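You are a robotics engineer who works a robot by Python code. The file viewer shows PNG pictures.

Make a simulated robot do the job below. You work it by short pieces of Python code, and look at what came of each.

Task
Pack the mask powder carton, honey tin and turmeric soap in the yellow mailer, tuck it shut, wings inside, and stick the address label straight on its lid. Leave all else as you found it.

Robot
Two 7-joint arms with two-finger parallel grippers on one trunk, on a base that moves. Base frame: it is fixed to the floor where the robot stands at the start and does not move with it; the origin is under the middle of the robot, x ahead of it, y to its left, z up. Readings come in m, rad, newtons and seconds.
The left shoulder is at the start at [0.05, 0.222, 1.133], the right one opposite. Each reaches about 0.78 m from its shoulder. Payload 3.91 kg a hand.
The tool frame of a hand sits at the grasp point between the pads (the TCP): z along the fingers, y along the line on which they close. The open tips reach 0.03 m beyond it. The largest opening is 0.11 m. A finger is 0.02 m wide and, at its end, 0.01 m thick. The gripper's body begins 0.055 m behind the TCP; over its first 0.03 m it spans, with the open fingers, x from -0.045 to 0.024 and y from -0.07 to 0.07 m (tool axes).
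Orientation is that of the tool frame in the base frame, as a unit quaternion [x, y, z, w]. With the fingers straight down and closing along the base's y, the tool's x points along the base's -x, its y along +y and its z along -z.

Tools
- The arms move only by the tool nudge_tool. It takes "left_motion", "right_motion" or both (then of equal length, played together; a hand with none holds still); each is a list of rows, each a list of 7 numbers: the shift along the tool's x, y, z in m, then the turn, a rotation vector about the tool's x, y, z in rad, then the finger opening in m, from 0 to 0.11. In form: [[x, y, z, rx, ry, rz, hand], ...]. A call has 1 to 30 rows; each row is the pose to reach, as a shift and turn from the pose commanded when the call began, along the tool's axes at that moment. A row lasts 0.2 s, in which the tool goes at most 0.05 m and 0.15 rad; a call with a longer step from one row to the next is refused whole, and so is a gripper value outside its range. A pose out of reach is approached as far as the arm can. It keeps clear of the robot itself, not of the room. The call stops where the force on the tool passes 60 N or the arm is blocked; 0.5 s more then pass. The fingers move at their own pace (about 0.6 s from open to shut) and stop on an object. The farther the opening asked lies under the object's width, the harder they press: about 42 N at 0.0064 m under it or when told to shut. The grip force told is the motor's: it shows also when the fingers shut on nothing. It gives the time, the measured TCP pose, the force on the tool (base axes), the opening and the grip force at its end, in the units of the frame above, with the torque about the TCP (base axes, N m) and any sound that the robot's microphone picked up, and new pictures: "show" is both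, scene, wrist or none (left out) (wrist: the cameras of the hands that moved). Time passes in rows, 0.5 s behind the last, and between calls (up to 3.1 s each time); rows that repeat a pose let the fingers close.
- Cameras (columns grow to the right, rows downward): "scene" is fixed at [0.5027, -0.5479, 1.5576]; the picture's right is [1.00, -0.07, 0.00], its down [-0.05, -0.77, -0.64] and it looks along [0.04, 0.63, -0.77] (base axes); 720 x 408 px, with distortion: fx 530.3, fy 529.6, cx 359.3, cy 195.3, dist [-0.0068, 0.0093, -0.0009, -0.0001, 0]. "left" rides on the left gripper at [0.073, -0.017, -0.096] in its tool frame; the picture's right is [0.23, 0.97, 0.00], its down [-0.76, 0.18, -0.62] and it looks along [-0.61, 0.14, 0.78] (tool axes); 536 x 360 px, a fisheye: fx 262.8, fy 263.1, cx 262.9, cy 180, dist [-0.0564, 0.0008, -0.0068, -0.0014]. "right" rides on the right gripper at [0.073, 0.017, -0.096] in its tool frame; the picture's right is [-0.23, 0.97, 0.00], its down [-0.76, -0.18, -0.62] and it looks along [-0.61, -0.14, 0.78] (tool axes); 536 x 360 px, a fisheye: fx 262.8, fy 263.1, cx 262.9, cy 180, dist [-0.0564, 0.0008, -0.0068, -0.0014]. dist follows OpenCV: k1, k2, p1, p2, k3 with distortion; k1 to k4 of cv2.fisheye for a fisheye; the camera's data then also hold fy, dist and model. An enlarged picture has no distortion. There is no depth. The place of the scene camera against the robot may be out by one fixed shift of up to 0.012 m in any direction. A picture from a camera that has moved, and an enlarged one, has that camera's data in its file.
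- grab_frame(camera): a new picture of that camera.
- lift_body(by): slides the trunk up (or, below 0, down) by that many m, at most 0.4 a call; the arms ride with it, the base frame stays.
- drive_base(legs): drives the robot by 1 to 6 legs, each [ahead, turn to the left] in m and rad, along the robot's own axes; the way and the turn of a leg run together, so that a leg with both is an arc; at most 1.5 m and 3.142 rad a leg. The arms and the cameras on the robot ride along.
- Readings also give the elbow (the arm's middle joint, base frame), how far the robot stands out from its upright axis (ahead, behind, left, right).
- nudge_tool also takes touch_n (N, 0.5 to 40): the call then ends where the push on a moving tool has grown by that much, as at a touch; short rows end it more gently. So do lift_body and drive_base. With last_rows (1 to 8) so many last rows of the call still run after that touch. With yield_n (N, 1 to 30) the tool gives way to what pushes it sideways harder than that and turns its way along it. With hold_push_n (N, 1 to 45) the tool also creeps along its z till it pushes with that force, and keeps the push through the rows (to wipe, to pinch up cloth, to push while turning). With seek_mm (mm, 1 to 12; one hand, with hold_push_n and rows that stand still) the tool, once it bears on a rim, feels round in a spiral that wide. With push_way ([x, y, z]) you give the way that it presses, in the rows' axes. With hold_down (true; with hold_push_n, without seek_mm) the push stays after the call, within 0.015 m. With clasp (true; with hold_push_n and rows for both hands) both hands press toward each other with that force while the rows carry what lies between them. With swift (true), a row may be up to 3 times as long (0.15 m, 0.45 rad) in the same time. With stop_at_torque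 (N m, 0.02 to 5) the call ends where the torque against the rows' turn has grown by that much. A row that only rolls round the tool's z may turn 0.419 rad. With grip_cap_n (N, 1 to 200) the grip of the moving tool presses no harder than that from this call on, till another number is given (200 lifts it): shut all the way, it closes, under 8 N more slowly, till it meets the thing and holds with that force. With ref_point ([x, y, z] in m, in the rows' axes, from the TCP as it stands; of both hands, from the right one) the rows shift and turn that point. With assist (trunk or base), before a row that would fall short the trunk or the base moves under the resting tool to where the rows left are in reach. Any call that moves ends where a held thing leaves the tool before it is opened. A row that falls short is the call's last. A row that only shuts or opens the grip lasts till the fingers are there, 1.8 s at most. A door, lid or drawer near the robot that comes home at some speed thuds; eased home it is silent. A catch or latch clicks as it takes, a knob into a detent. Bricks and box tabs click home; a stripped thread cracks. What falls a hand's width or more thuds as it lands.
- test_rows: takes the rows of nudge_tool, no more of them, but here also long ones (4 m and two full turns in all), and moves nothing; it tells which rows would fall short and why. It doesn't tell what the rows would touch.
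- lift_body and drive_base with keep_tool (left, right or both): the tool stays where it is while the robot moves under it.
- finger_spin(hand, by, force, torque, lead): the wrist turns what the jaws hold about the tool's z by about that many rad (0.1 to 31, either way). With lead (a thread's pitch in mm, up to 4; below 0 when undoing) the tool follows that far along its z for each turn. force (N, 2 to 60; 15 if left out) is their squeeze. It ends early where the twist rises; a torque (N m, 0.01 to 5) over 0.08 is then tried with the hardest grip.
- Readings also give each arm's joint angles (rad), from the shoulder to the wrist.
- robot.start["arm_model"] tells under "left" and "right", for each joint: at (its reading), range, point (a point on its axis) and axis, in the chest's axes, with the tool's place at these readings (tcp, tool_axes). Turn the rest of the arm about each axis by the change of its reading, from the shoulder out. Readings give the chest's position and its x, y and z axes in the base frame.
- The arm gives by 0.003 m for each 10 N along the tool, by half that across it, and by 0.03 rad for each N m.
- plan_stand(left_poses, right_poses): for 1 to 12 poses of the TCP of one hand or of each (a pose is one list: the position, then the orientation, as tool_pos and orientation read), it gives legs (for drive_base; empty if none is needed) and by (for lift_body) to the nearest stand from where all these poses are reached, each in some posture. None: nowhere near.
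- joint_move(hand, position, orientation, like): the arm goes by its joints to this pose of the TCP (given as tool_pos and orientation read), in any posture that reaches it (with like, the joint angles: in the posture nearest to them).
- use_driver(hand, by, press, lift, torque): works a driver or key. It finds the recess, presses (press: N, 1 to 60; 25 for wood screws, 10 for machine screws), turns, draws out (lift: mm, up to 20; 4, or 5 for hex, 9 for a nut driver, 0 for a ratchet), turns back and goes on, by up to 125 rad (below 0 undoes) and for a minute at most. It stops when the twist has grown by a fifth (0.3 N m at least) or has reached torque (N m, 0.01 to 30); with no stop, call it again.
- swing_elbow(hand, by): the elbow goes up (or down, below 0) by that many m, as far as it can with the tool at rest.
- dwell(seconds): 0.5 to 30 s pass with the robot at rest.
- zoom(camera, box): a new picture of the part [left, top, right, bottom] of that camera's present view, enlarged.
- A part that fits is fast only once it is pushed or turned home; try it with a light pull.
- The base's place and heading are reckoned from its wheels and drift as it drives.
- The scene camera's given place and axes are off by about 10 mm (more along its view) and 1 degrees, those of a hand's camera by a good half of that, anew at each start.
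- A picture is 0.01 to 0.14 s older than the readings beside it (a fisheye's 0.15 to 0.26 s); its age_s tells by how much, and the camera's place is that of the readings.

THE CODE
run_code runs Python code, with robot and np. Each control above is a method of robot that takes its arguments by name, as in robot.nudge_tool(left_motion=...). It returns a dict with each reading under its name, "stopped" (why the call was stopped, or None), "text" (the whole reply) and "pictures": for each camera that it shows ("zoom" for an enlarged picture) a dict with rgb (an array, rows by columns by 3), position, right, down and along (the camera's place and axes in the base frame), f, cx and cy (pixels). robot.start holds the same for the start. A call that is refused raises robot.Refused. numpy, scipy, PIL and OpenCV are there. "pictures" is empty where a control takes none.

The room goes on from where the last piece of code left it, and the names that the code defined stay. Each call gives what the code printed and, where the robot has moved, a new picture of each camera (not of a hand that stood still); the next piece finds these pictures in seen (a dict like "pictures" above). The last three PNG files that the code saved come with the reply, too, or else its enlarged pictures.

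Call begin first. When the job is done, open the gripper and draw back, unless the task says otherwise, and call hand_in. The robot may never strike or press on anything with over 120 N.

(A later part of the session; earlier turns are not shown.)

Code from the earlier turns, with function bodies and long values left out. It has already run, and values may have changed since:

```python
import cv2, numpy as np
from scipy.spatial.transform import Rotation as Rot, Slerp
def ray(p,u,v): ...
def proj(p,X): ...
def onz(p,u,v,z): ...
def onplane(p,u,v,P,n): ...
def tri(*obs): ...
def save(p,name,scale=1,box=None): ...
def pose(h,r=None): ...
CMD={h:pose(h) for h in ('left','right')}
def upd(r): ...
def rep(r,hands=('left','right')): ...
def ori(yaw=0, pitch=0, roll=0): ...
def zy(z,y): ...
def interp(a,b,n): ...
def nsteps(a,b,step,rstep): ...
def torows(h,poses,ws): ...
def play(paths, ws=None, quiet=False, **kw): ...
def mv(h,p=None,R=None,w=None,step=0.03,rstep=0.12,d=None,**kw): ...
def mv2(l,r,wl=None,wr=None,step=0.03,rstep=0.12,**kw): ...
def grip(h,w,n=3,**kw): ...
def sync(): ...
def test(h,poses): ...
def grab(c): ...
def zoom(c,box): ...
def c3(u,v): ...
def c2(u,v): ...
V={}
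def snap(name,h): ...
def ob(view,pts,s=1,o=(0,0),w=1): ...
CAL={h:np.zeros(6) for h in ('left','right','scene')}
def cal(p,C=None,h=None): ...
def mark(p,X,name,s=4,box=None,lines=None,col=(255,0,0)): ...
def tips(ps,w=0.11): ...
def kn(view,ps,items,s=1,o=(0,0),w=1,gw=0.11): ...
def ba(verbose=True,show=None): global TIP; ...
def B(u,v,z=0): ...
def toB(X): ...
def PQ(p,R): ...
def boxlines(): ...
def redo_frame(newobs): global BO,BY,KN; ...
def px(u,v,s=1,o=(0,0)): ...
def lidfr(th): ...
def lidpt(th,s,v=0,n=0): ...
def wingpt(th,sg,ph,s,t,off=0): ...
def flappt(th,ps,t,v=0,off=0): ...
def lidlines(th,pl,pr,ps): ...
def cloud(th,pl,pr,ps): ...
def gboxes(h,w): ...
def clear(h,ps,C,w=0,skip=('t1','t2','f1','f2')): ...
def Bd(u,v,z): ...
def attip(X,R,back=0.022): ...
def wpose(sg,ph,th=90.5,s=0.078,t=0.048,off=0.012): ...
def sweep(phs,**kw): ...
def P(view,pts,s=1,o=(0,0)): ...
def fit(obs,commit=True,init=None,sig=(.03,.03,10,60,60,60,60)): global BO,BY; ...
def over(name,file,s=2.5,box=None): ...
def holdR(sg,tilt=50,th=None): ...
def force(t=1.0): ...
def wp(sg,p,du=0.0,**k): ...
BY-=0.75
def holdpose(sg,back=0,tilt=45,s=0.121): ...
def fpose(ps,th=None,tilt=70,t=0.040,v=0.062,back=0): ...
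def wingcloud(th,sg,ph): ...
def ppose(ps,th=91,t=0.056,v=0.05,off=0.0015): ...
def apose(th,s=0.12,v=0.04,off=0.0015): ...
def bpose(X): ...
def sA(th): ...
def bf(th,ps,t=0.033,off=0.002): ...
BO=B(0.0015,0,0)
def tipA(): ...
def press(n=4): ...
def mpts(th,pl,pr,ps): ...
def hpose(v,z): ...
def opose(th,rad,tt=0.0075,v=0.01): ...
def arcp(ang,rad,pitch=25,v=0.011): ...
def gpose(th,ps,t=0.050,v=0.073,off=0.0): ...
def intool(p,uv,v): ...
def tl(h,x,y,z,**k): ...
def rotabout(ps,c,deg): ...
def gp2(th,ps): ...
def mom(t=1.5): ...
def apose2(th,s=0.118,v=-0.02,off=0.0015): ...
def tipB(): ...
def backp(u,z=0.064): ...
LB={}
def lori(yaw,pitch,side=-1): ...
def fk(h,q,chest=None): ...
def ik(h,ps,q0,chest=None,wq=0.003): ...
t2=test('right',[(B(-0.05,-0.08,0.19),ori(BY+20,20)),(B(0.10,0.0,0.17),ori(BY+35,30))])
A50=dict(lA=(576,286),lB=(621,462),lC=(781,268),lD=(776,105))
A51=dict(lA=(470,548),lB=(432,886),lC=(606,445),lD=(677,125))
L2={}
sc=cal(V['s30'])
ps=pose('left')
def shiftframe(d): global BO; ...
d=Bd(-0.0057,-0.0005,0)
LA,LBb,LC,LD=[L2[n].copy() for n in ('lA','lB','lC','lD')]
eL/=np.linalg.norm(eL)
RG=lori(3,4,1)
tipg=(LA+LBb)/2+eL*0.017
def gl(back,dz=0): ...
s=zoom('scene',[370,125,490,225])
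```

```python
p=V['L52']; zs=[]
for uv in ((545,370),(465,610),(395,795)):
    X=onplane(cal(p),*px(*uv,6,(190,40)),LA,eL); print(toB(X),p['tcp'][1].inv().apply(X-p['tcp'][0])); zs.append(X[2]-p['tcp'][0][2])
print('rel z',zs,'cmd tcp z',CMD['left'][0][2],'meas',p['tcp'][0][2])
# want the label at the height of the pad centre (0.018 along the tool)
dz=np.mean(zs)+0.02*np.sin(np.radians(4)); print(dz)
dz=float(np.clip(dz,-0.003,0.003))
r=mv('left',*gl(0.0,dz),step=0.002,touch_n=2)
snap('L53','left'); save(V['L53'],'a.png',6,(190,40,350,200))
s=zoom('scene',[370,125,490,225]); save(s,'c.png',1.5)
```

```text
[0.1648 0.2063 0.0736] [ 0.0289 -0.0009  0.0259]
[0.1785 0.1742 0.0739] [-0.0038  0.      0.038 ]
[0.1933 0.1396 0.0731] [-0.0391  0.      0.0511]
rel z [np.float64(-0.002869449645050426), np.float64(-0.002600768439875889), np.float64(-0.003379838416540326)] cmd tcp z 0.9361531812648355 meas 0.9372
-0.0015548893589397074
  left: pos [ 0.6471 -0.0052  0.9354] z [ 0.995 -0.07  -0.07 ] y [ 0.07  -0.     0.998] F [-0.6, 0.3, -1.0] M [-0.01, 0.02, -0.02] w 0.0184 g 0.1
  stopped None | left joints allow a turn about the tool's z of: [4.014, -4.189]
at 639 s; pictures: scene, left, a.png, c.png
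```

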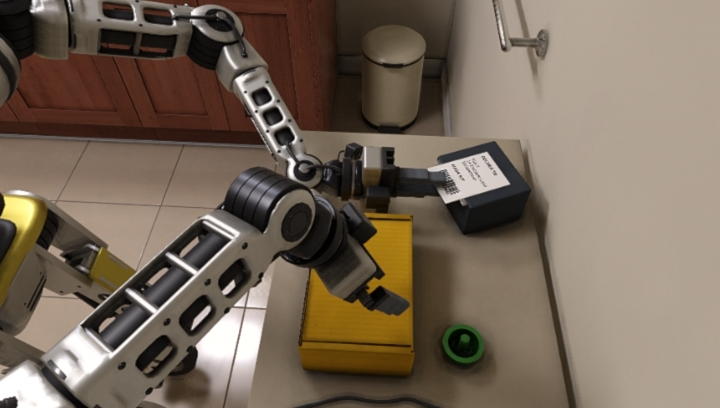

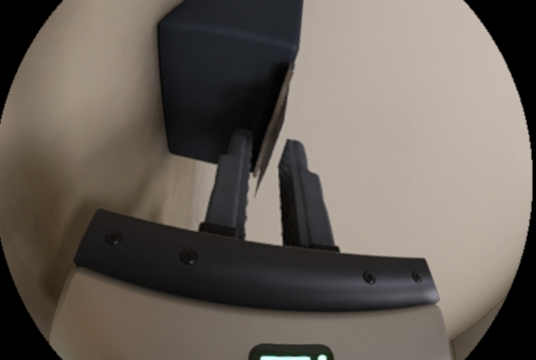

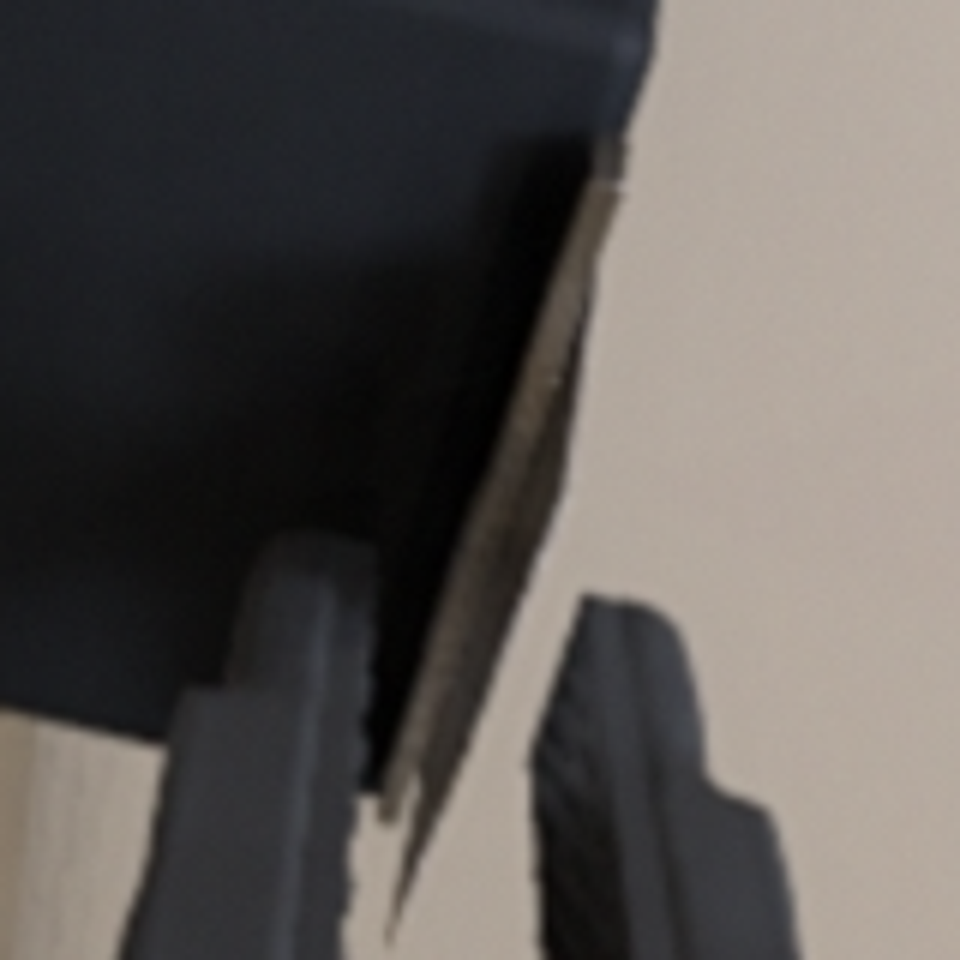

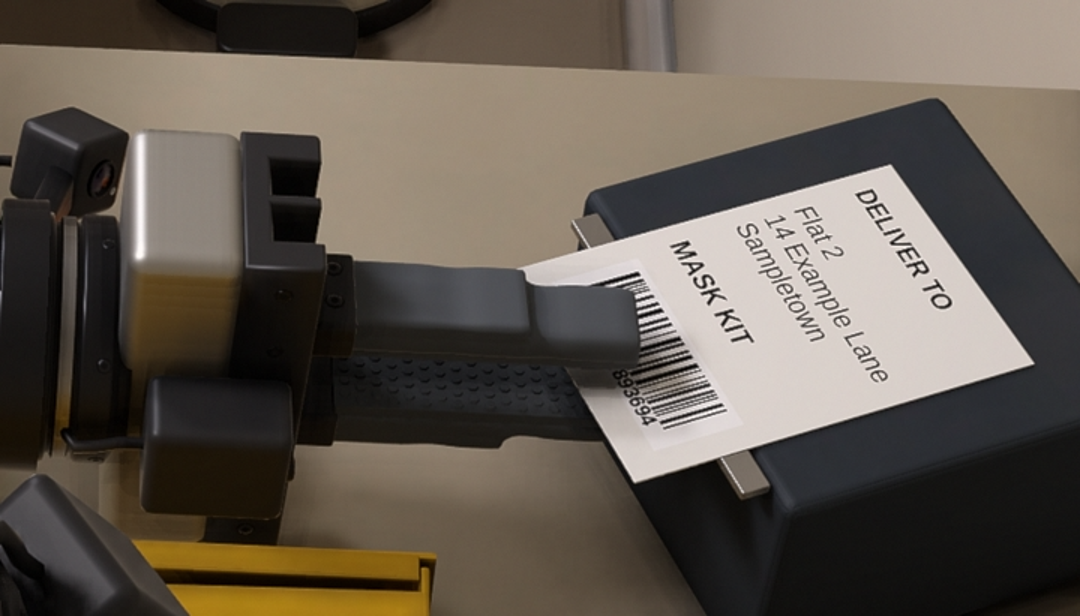

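```python
print(CMD)
print(L2, eL, tipg)
p=robot.grab_frame(camera='left')
print(p.keys())
```

```text
{'left': (array([ 0.6458, -0.0065,  0.9346]), Rotation.from_matrix(array([[ 0.0668,  0.0696,  0.9953],
                            [ 0.9978, -0.0047, -0.0666],
                            [ 0.    ,  0.9976, -0.0698]]))), 'right': (array([ 0.5309, -0.2207,  1.0507]), Rotation.from_matrix(array([[-0.7634, -0.4721,  0.4408],
                            [-0.4088,  0.8816,  0.236 ],
                            [-0.5   ,  0.    , -0.866 ]])))}
{'lA': array([0.6459, 0.0229, 0.9336]), 'lB': array([ 0.6688, -0.0491,  0.9344]), 'lC': array([ 0.7762, -0.0175,  0.9347]), 'lD': array([0.7573, 0.0551, 0.9337])} [0.9599 0.2802 0.    ] [ 0.6736 -0.0083  0.9342]
dict_keys(['stopped', 'text', 'taken', 'pictures'])
at 639 s; pictures: none, as the robot has not moved
```

```python
p=snap('lab_pre','left'); save(p,'a.png',2)
s=zoom('scene',[370,125,490,225]); s['hand']='scene'; V['labz_pre']=s; save(s,'b.png',1)
s2=grab('scene'); s2['hand']='scene'; V['sc_pre']=s2; save(s2,'c.png',1.5)
print(s['rgb'].shape)
```

```text
(411, 720, 3)
at 639 s; pictures: a.png, b.png, c.png
```

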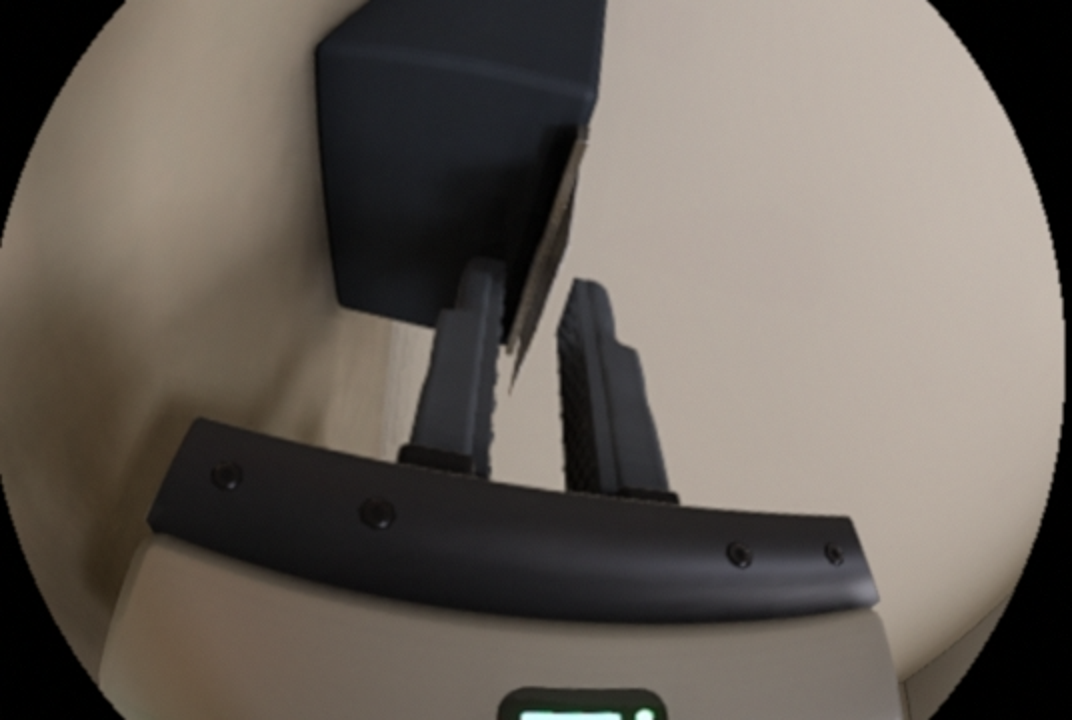

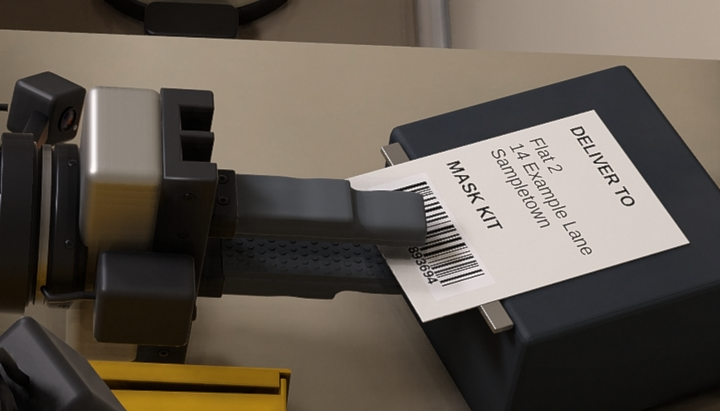

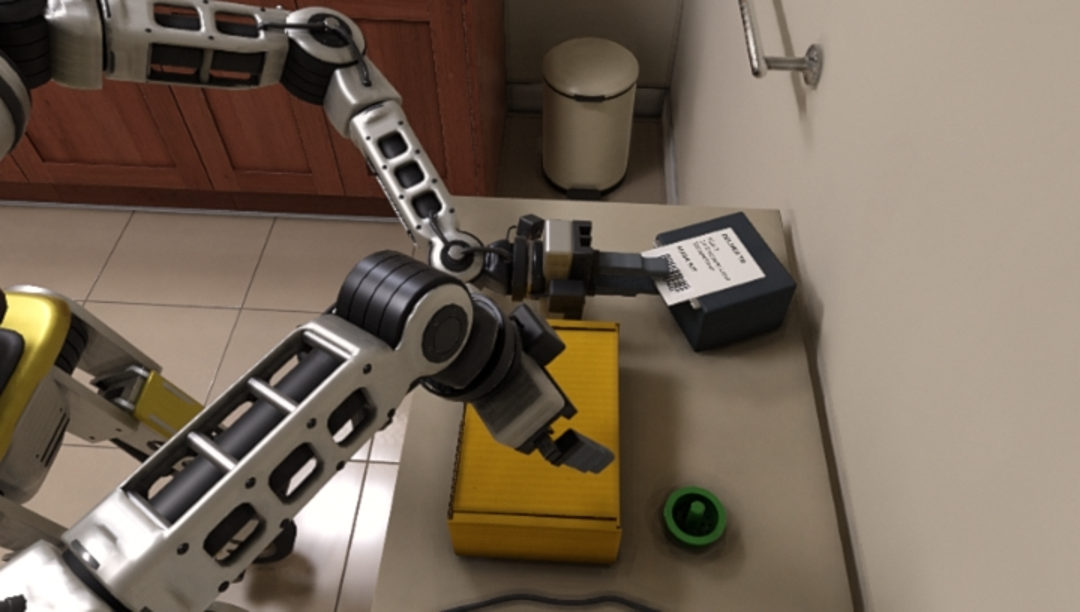

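```python
p=V['lab_pre']; P0,R0=pose('left')
T=lambda x,y,z: P0+R0.apply([x,y,z])
for k,X in L2.items(): print(k, R0.inv().apply(X-P0).round(4))
lines=[(L2['lA'],L2['lB']),(L2['lA'],L2['lD'])]
for y in (-0.009,0.009):
    lines+= [(T(0.01,y,0.0),T(0.01,y,0.028)),(T(-0.01,y,0.028),T(0.01,y,0.028))]
mark(cal(p),[T(0.01,0,0.028),T(0.01,0,0.01)],'a.png',5,(200,40,360,240),lines)
save(p,'b.png',5,(200,40,360,240))
```

```text
lA [ 0.028  -0.0019 -0.0031]
lB [-0.0423  0.0005  0.0247]
lC [-0.0032  0.0083  0.1293]
lD [0.0679 0.006  0.1056]
at 639 s; pictures: a.png, b.png
```

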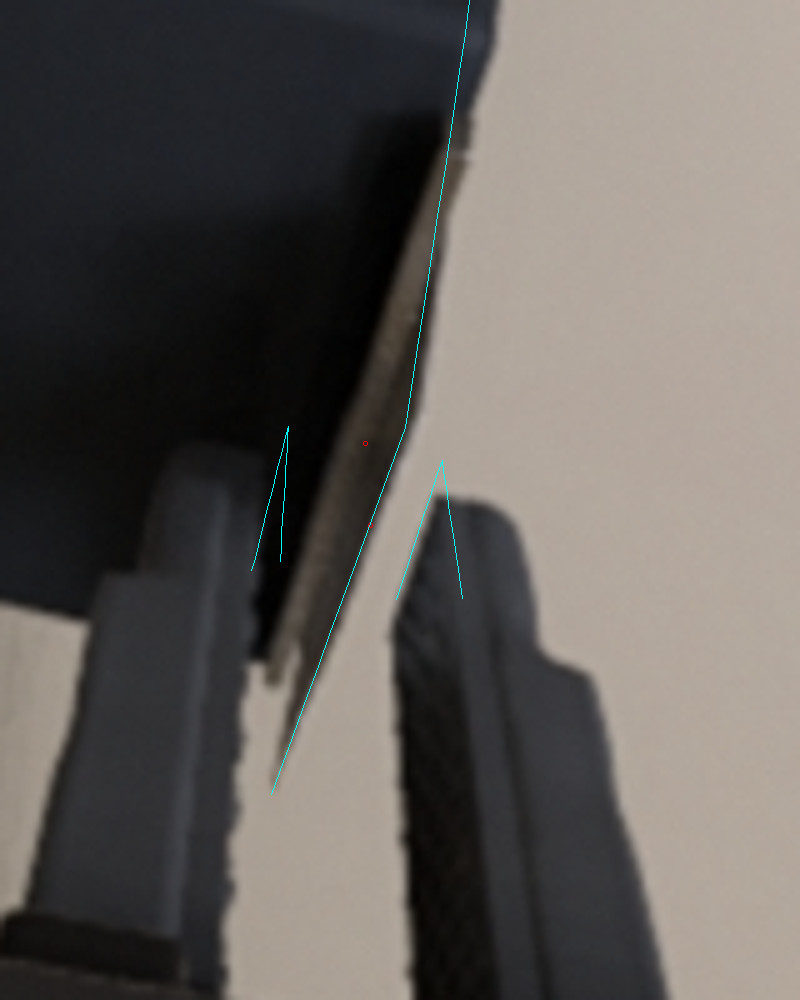

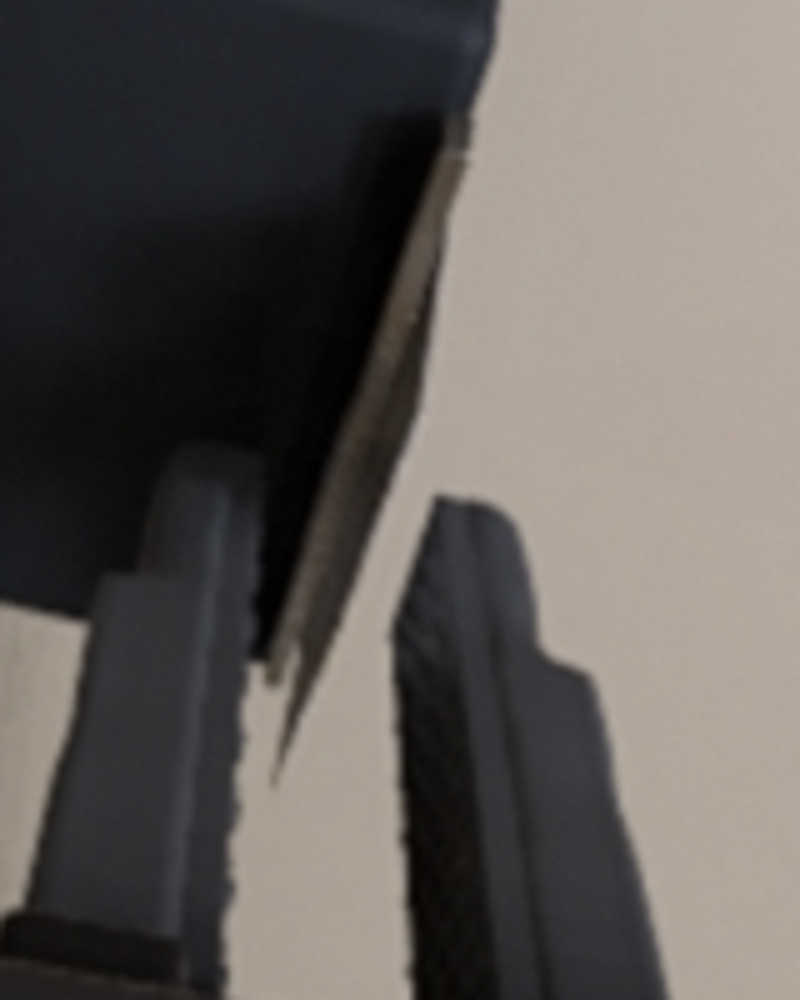

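```python
force(0.5)
r=play({'left':[CMD['left']]*7},{'left':[0.013,0.009,0.005,0.002,0,0,0]})
force(0.6)
p=snap('lab_pinch','left'); save(p,'a.png',4,(180,20,380,240))
s=zoom('scene',[370,125,490,225]); s['hand']='scene'; V['labz_pinch']=s; save(s,'b.png',1.5)
```

```text
left F [ 0.7  -0.82  0.6 ] M [0.009 0.011 0.02 ]
    right F [-0.25 -0.43  0.3 ] M [ 0.01   0.001 -0.03 ]
  left: pos [ 0.6461 -0.0046  0.9378] z [ 0.996 -0.07  -0.048] y [ 0.048 -0.002  0.999] F [0.0, -0.2, 2.8] M [0.0, -0.5, 0.0] w 0.0001 g 39.2
  stopped None | left joints allow a turn about the tool's z of: [4.014, -4.189]
    left F [0.09 0.11 3.1 ] M [ 0.041 -0.509 -0.01 ]
    right F [ 0.57  0.27 -0.1 ] M [ 0.02   0.002 -0.01 ]
at 642 s; pictures: scene, left, a.png, b.png
```

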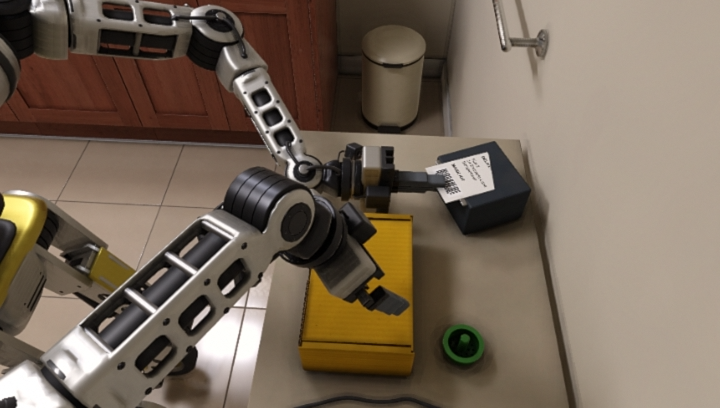

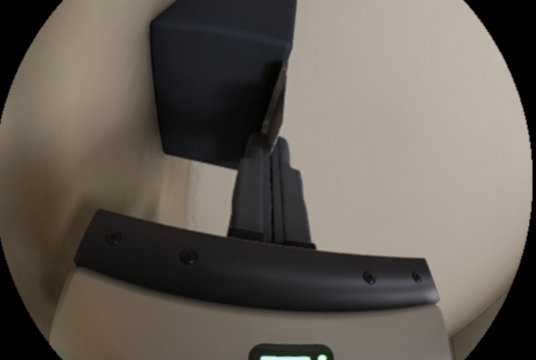

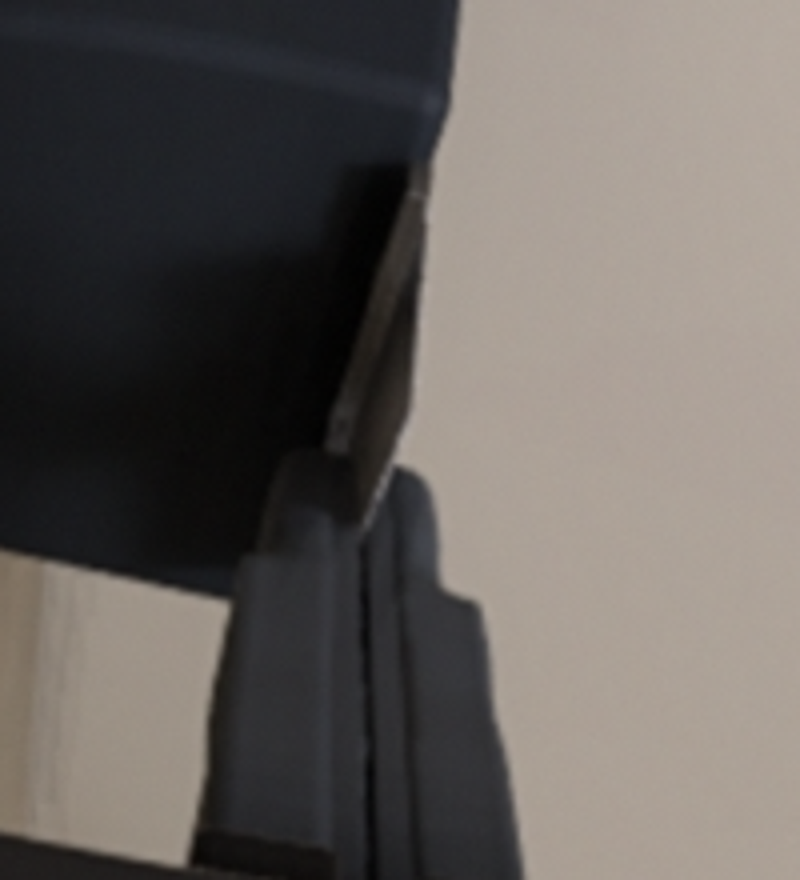

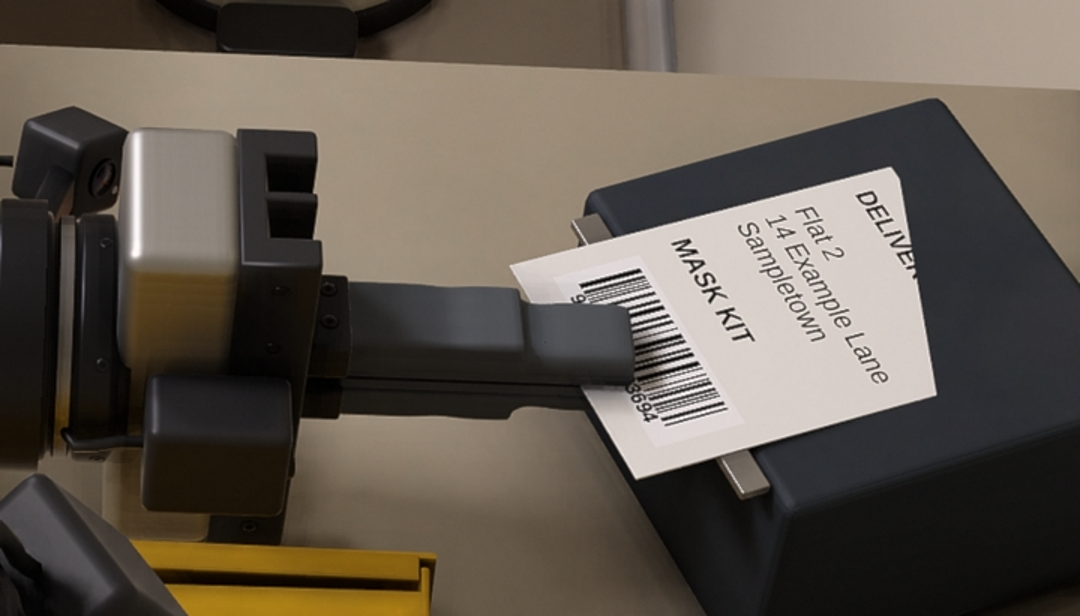

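```python
r=mv('left',d=[0,0,0.005],step=0.001,touch_n=8)
force(0.6)
s=zoom('scene',[370,125,490,225]); s['hand']='scene'; V['labz_1']=s; save(s,'b.png',1.5)
p=snap('lab_1','left'); save(p,'a.png',4,(180,20,380,240))
```

```text
left: pos [ 0.6459 -0.0051  0.9421] z [ 0.996 -0.07  -0.058] y [ 0.058 -0.     0.998] F [0.0, -0.7, 1.8] M [-0.05, -0.22, -0.09] w 0.0001 g 39.2
  stopped None | left joints allow a turn about the tool's z of: [3.84, -4.189]
    left F [ 0.63 -0.23  2.2 ] M [ 0.05  -0.246 -0.03 ]
    right F [0.9  0.91 0.3 ] M [-0.001  0.01   0.04 ]
at 644 s; pictures: scene, left, b.png, a.png
```

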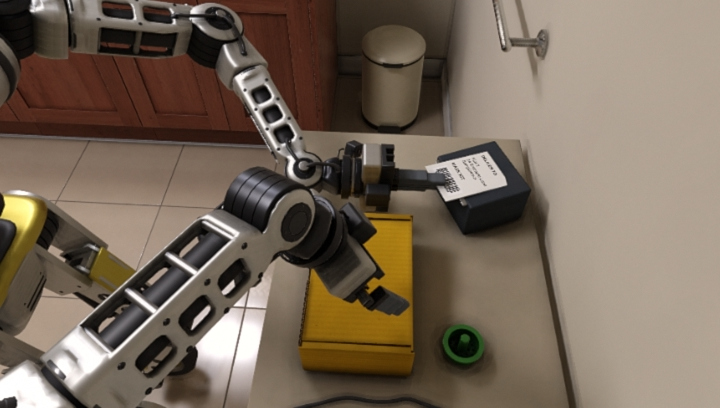

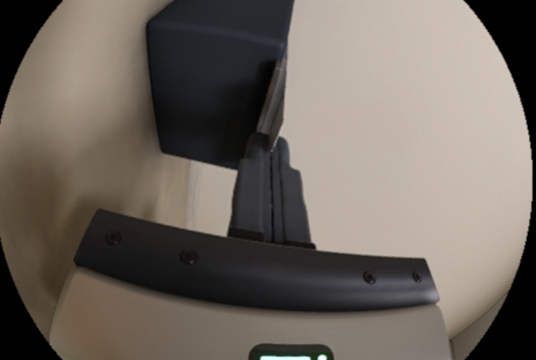

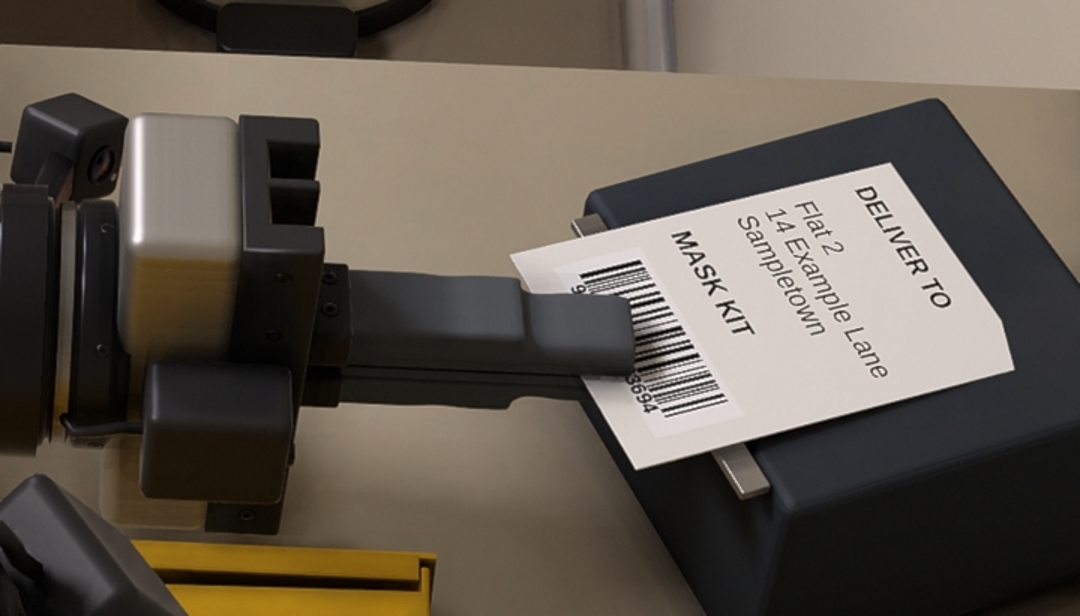

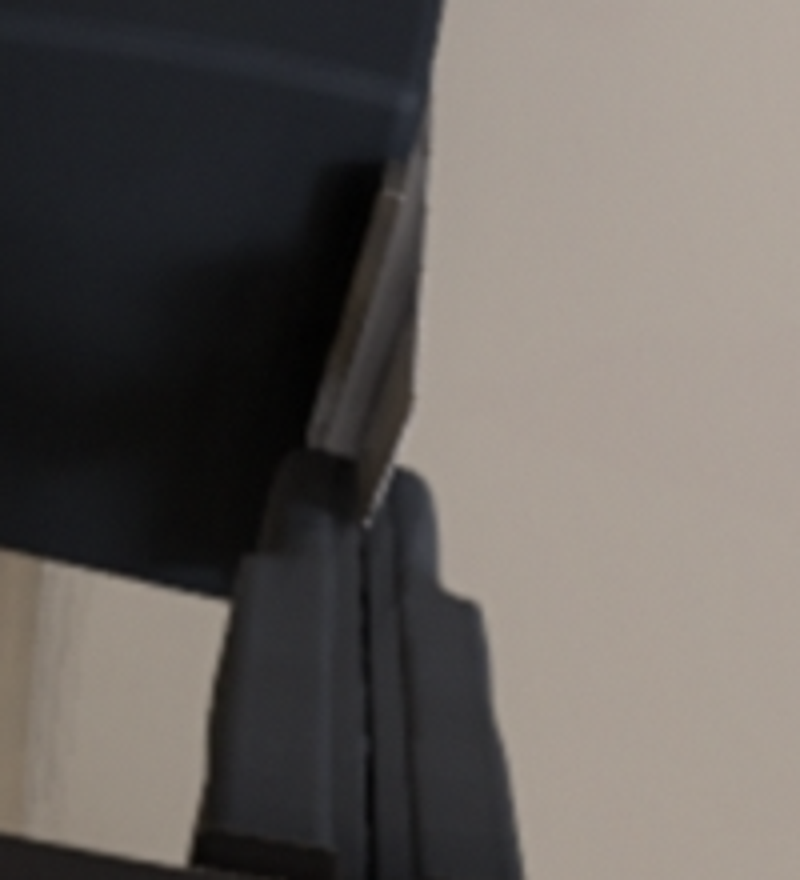

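```python
r=mv('left',d=[0,0,0.012],step=0.002,touch_n=6)
force(0.6)
s=zoom('scene',[370,125,490,225]); s['hand']='scene'; V['labz_2']=s; save(s,'b.png',1.5)
p=snap('lab_2','left'); save(p,'a.png',4,(180,20,380,240))
```

```text
left: pos [ 0.6451 -0.0049  0.9531] z [ 0.995 -0.07  -0.068] y [0.068 0.002 0.998] F [0.3, -0.6, 0.4] M [-0.01, 0.01, 0.02] w 0.0001 g 39.0
  stopped None | left joints allow a turn about the tool's z of: [3.84, -4.189]
    left F [-0.04  0.3  -0.2 ] M [-0.03  -0.004  0.03 ]
    right F [-0.34 -0.54  0.2 ] M [0.036 0.035 0.01 ]
at 646 s; pictures: scene, left, b.png, a.png
```

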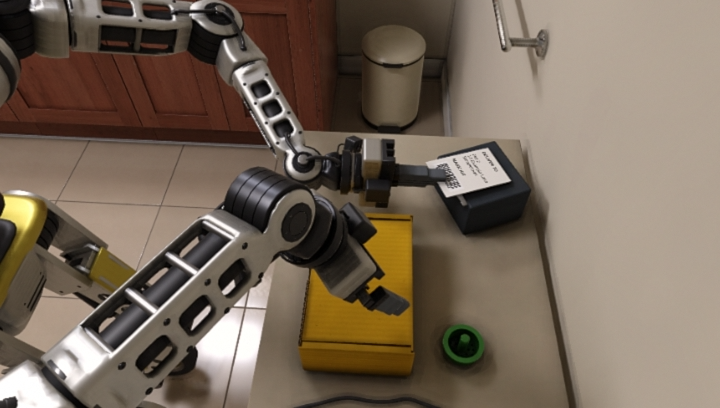

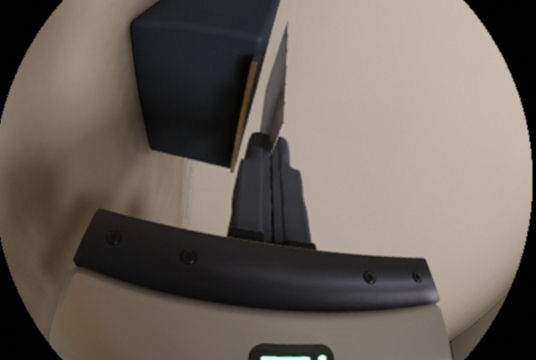

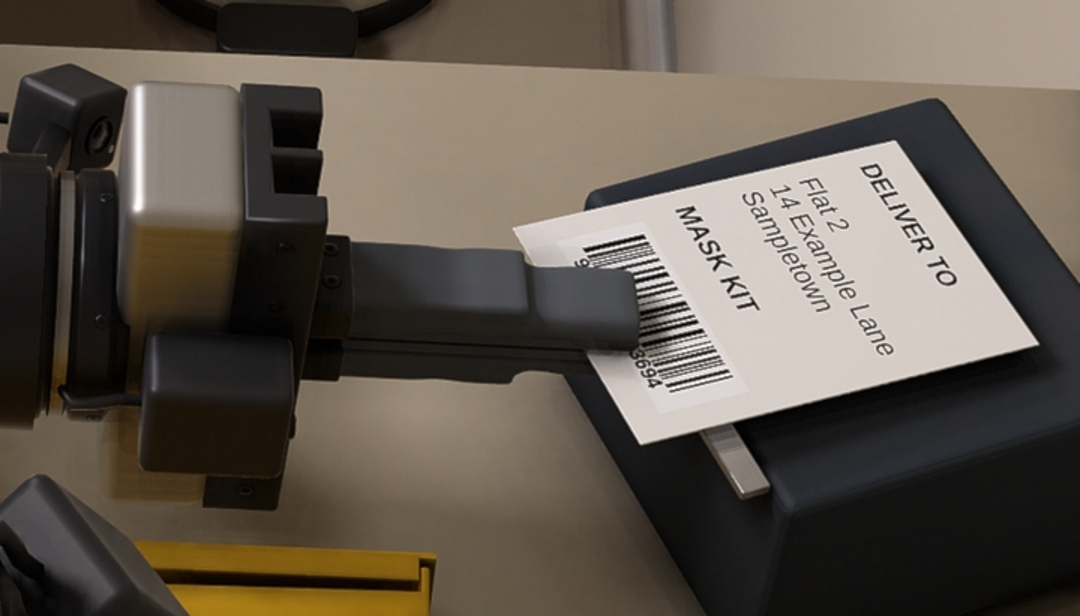

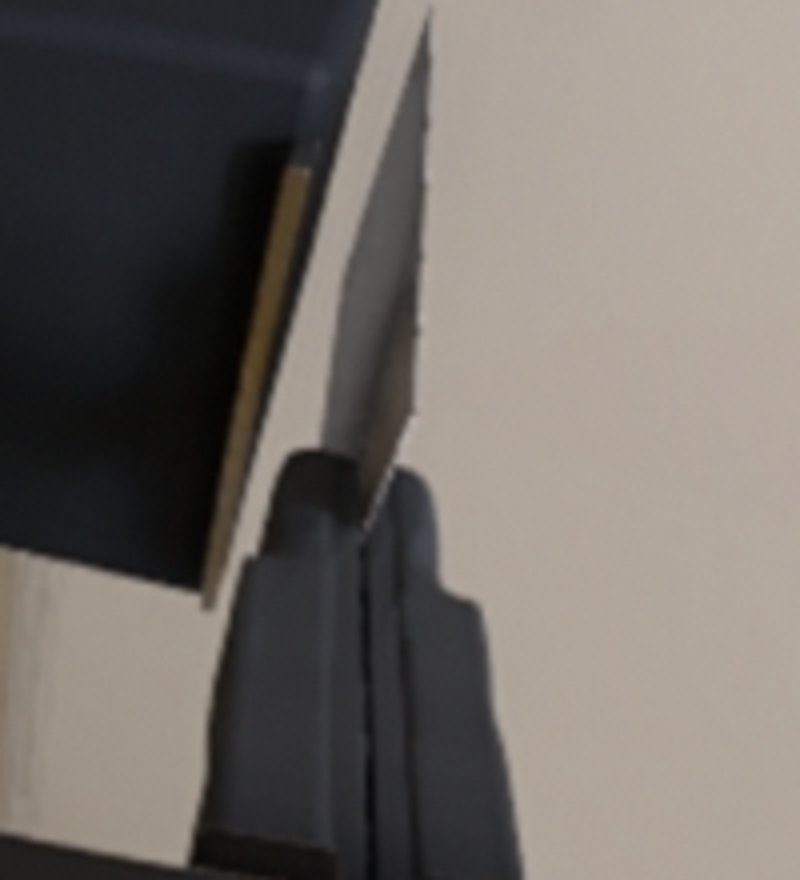

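```python
r=mv('left',d=[0,0,0.09],step=0.015)
print(toB(pose('right')[0]), toB(pose('left')[0]))
for P_,R_ in [(B(-0.05,-0.25,0.22),ori(BY+20,15)),(B(-0.02,-0.28,0.22),ori(BY+10,10)),(B(-0.08,-0.28,0.22),ori(BY+20,10))]:
    test('right',[(P_,R_)])
s2=grab('scene'); s2['hand']='scene'; save(s2,'c.png',1.5)
```

```text
left: pos [ 0.6443 -0.0042  1.0435] z [ 0.995 -0.07  -0.068] y [0.068 0.002 0.998] F [-0.4, 0.3, 0.6] M [0.0, 0.0, -0.01] w 0.0001 g 38.9
  stopped None | left joints allow a turn about the tool's z of: [3.84, -4.712]
[ 0.0802 -0.0482  0.1907] [0.1668 0.1785 0.1828]
every row is in reach
every row is in reach
every row is in reach
at 648 s; pictures: scene, left, c.png
```

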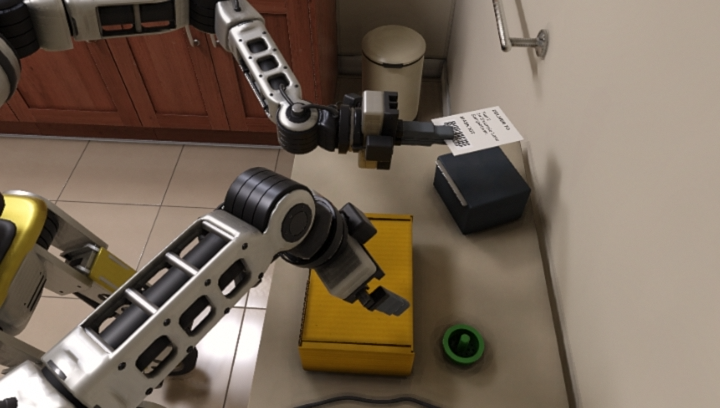

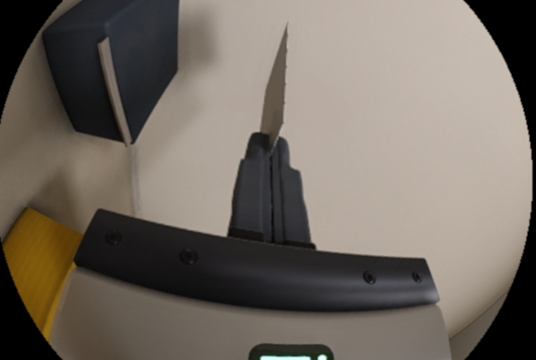

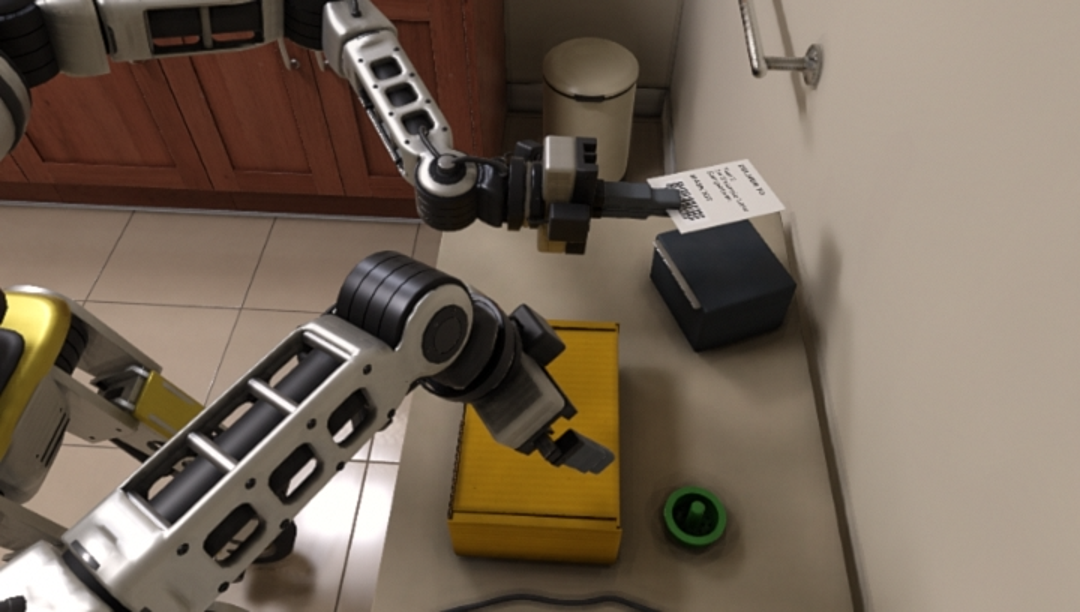

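```python
r=mv('right',B(-0.02,-0.17,0.24),ori(BY+10,15),step=0.025)
p=snap('r_park1','right'); save(p,'a.png',2)
```

```text
right: pos [ 0.417  -0.327   1.1003] z [ 0.261  0.009 -0.965] y [-0.056  0.998 -0.005] F [0.7, -0.2, 0.6] M [0.01, -0.01, -0.02] w 0.1102 g 0.1
  stopped None | right joints allow a turn about the tool's z of: [5.236, -0.524]
at 649 s; pictures: scene, right, a.png
```

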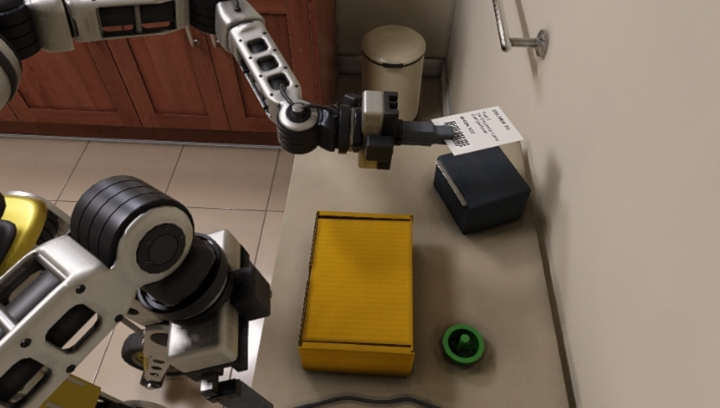

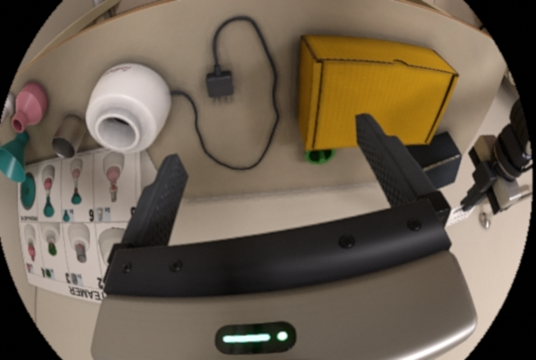

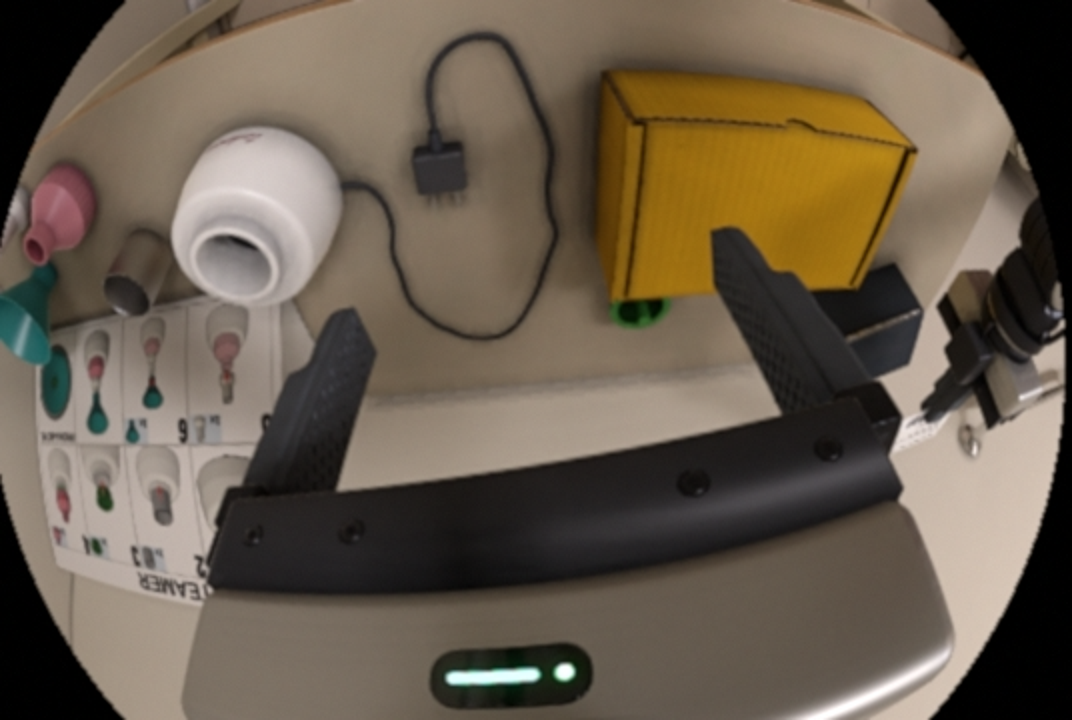

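```python
s=zoom('scene',[280,195,450,385]); s['hand']='scene'; V['lidz']=s; 
print(s['rgb'].shape)
save(s,'a.png',2.5,(160,0,560,411))
s=zoom('scene',[425,90,545,170]); s['hand']='scene'; s['tcpL']=pose('left'); V['labz_3']=s; save(s,'b.png',1.5)
```

```text
(411, 720, 3)
at 649 s; pictures: a.png, b.png
```

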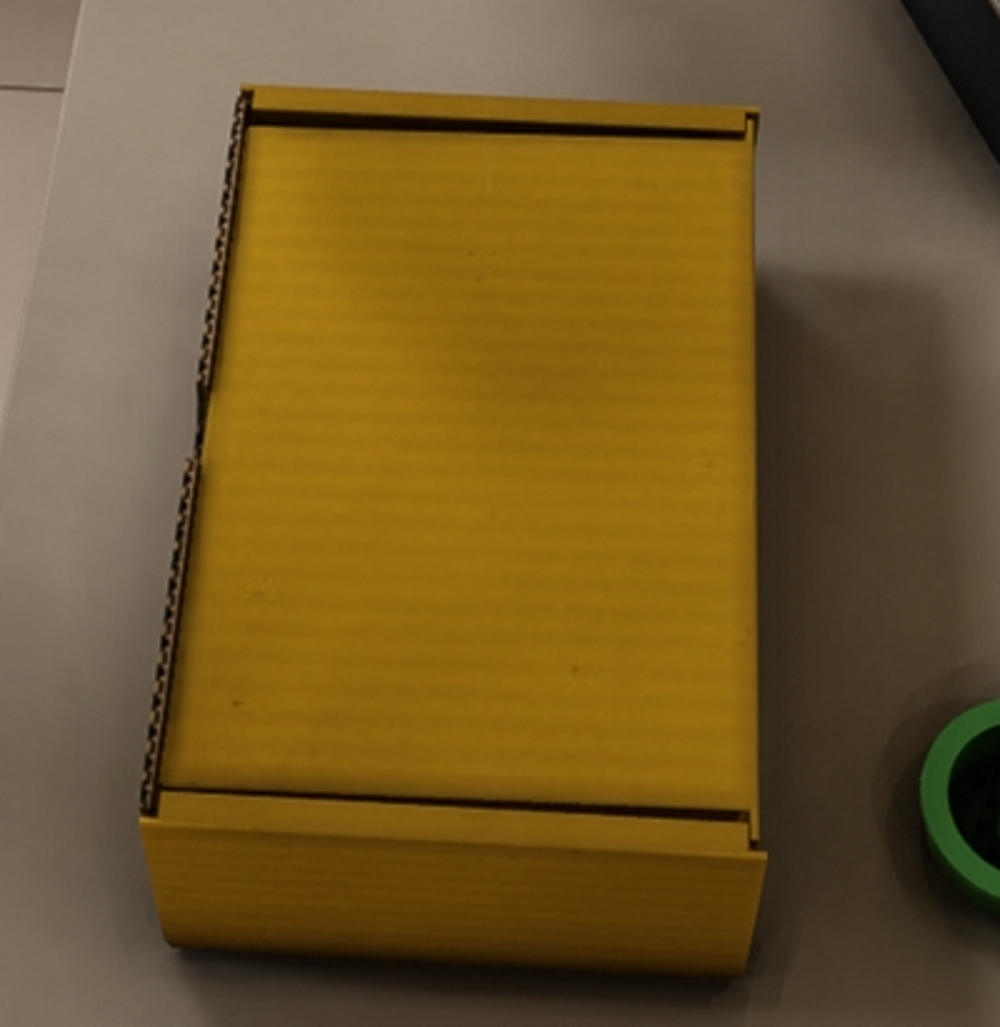

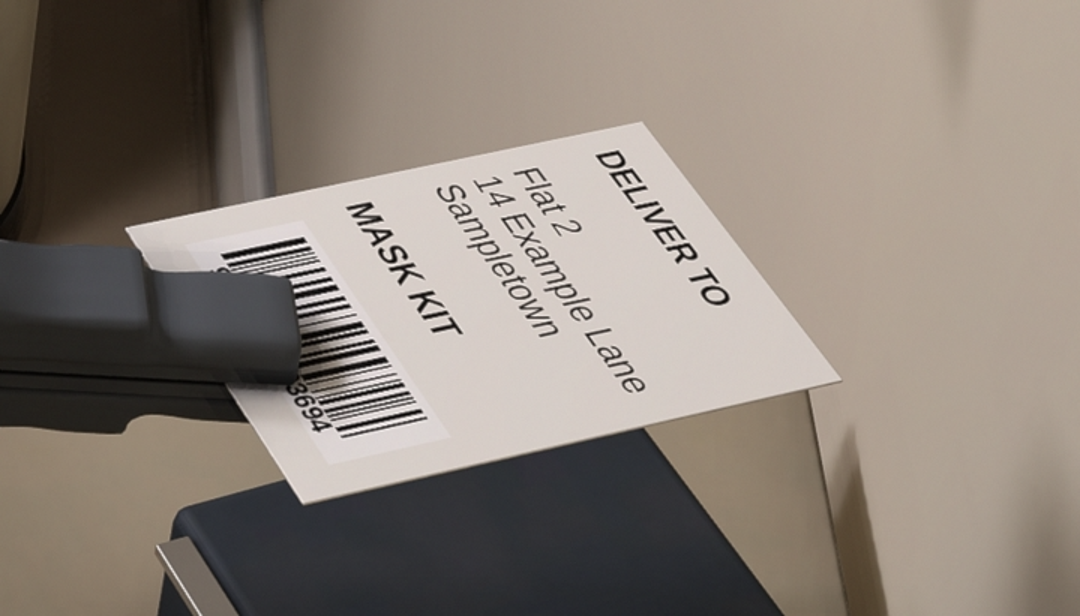

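```python
c=cal(V['lidz'])
lid={}
for k,uv in dict(fl=(247,126),bl=(753,139),br=(757,811),fr=(161,787)).items():
    X=onz(c,*px(*uv,2.5,(160,0)),BO[2]+0.076); lid[k]=toB(X); print(k,toB(X).round(4))
ang=lambda d: np.degrees(np.arctan2(d[1],d[0]))
print('angles',ang(lid['bl']-lid['fl']),ang(lid['br']-lid['fr']),ang(lid['fl']-lid['fr'])-90,ang(lid['bl']-lid['br'])-90)
c=cal(V['labz_3']); P0,R0=V['labz_3']['tcpL']
LT={}
for k,uv in dict(A=(125,228),B=(303,503),C=(842,380),D=(642,122)).items():
    X=onplane(c,*px(*uv,1.5),P0,R0.apply([0,1,0])); LT[k]=R0.inv().apply(X-P0); print(k,LT[k].round(4))
a2=lambda d: np.degrees(np.arctan2(d[0],d[2]))
print(a2(LT['D']-LT['A']),a2(LT['C']-LT['B']),a2(LT['A']-LT['B'])-90,a2(LT['D']-LT['C'])-90)
print([np.linalg.norm(LT[a]-LT[b]).round(4) for a,b in ('AB','BC','CD','DA')])
```

```text
fl [0.0028 0.0966 0.076 ]
bl [0.1436 0.1005 0.076 ]
br [ 0.1434 -0.0965  0.076 ]
fr [ 0.0035 -0.0988  0.076 ]
angles 1.6029706655455727 0.9528846382942227 0.20805775847625796 -0.04854530667213908
A [ 0.0294 -0.     -0.0011]
B [-0.0419  0.      0.0256]
C [-0.0013 -0.      0.1325]
D [0.0702 0.     0.106 ]
20.822597998733986 20.791543597555364 20.535595224863286 20.387610298622675
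[np.float64(0.0762), np.float64(0.1144), np.float64(0.0762), np.float64(0.1146)]
at 649 s; pictures: none, as the robot has not moved
```

```python
FT=(LT['C']+LT['D'])/2; LYAW=20.6
def labpose(u,v,z,yaw=0.6,th=10):
    R=Rot.from_euler('z',yaw,degrees=True)*Rot.from_rotvec(np.radians(th)*np.array(Bd(0,1,0)))*lori(-LYAW,0,1)
    return B(u,v,z)-R.apply(FT),R
pa=labpose(0.1305,0.0,0.165,th=8); pb=labpose(0.1305,0,0.10); pc=labpose(0.1305,0,0.076)
for q in (pa,pb,pc): print(toB(q[0]).round(4))
pd=(pc[0]+Bd(-0.04,0,0.005),pc[1])
test('left',interp(CMD['left'],pa,8)+[pb,pc,pd])
r=mv('left',*pa,step=0.015,rstep=0.04)
print(r['left_joints'] if 'left_joints' in r else [k for k in r.keys()])
```

```text
[0.0079 0.0085 0.1822]
[0.0085 0.0085 0.1215]
[0.0085 0.0085 0.0975]
every row is in reach
  left: pos [ 0.4652 -0.1518  1.0439] z [ 0.884 -0.451 -0.123] y [ 0.135 -0.007  0.991] F [0.4, -0.1, 0.0] M [0.0, -0.02, -0.04] w 0.0001 g 38.3
  stopped None | left joints allow a turn about the tool's z of: [4.189, -3.491]
['stopped', 'text', 'clock', 'left_tool_pos', 'left_orientation', 'left_ft_force', 'left_moment', 'left_gripper_width', 'left_grasp_force', 'left_joint angles', 'left_elbow', 'right_tool_pos', 'right_orientation', 'right_ft_force', 'right_moment', 'right_gripper_width', 'right_grasp_force', 'right_joint angles', 'right_elbow', "left joints allow a turn about the tool's z of", 'trunk travel left (down, up)', 'robot x, y, heading', 'stands out', 'chest position', 'chest axes', 'pictures', 'bad']
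at 653 s; pictures: scene, left
```

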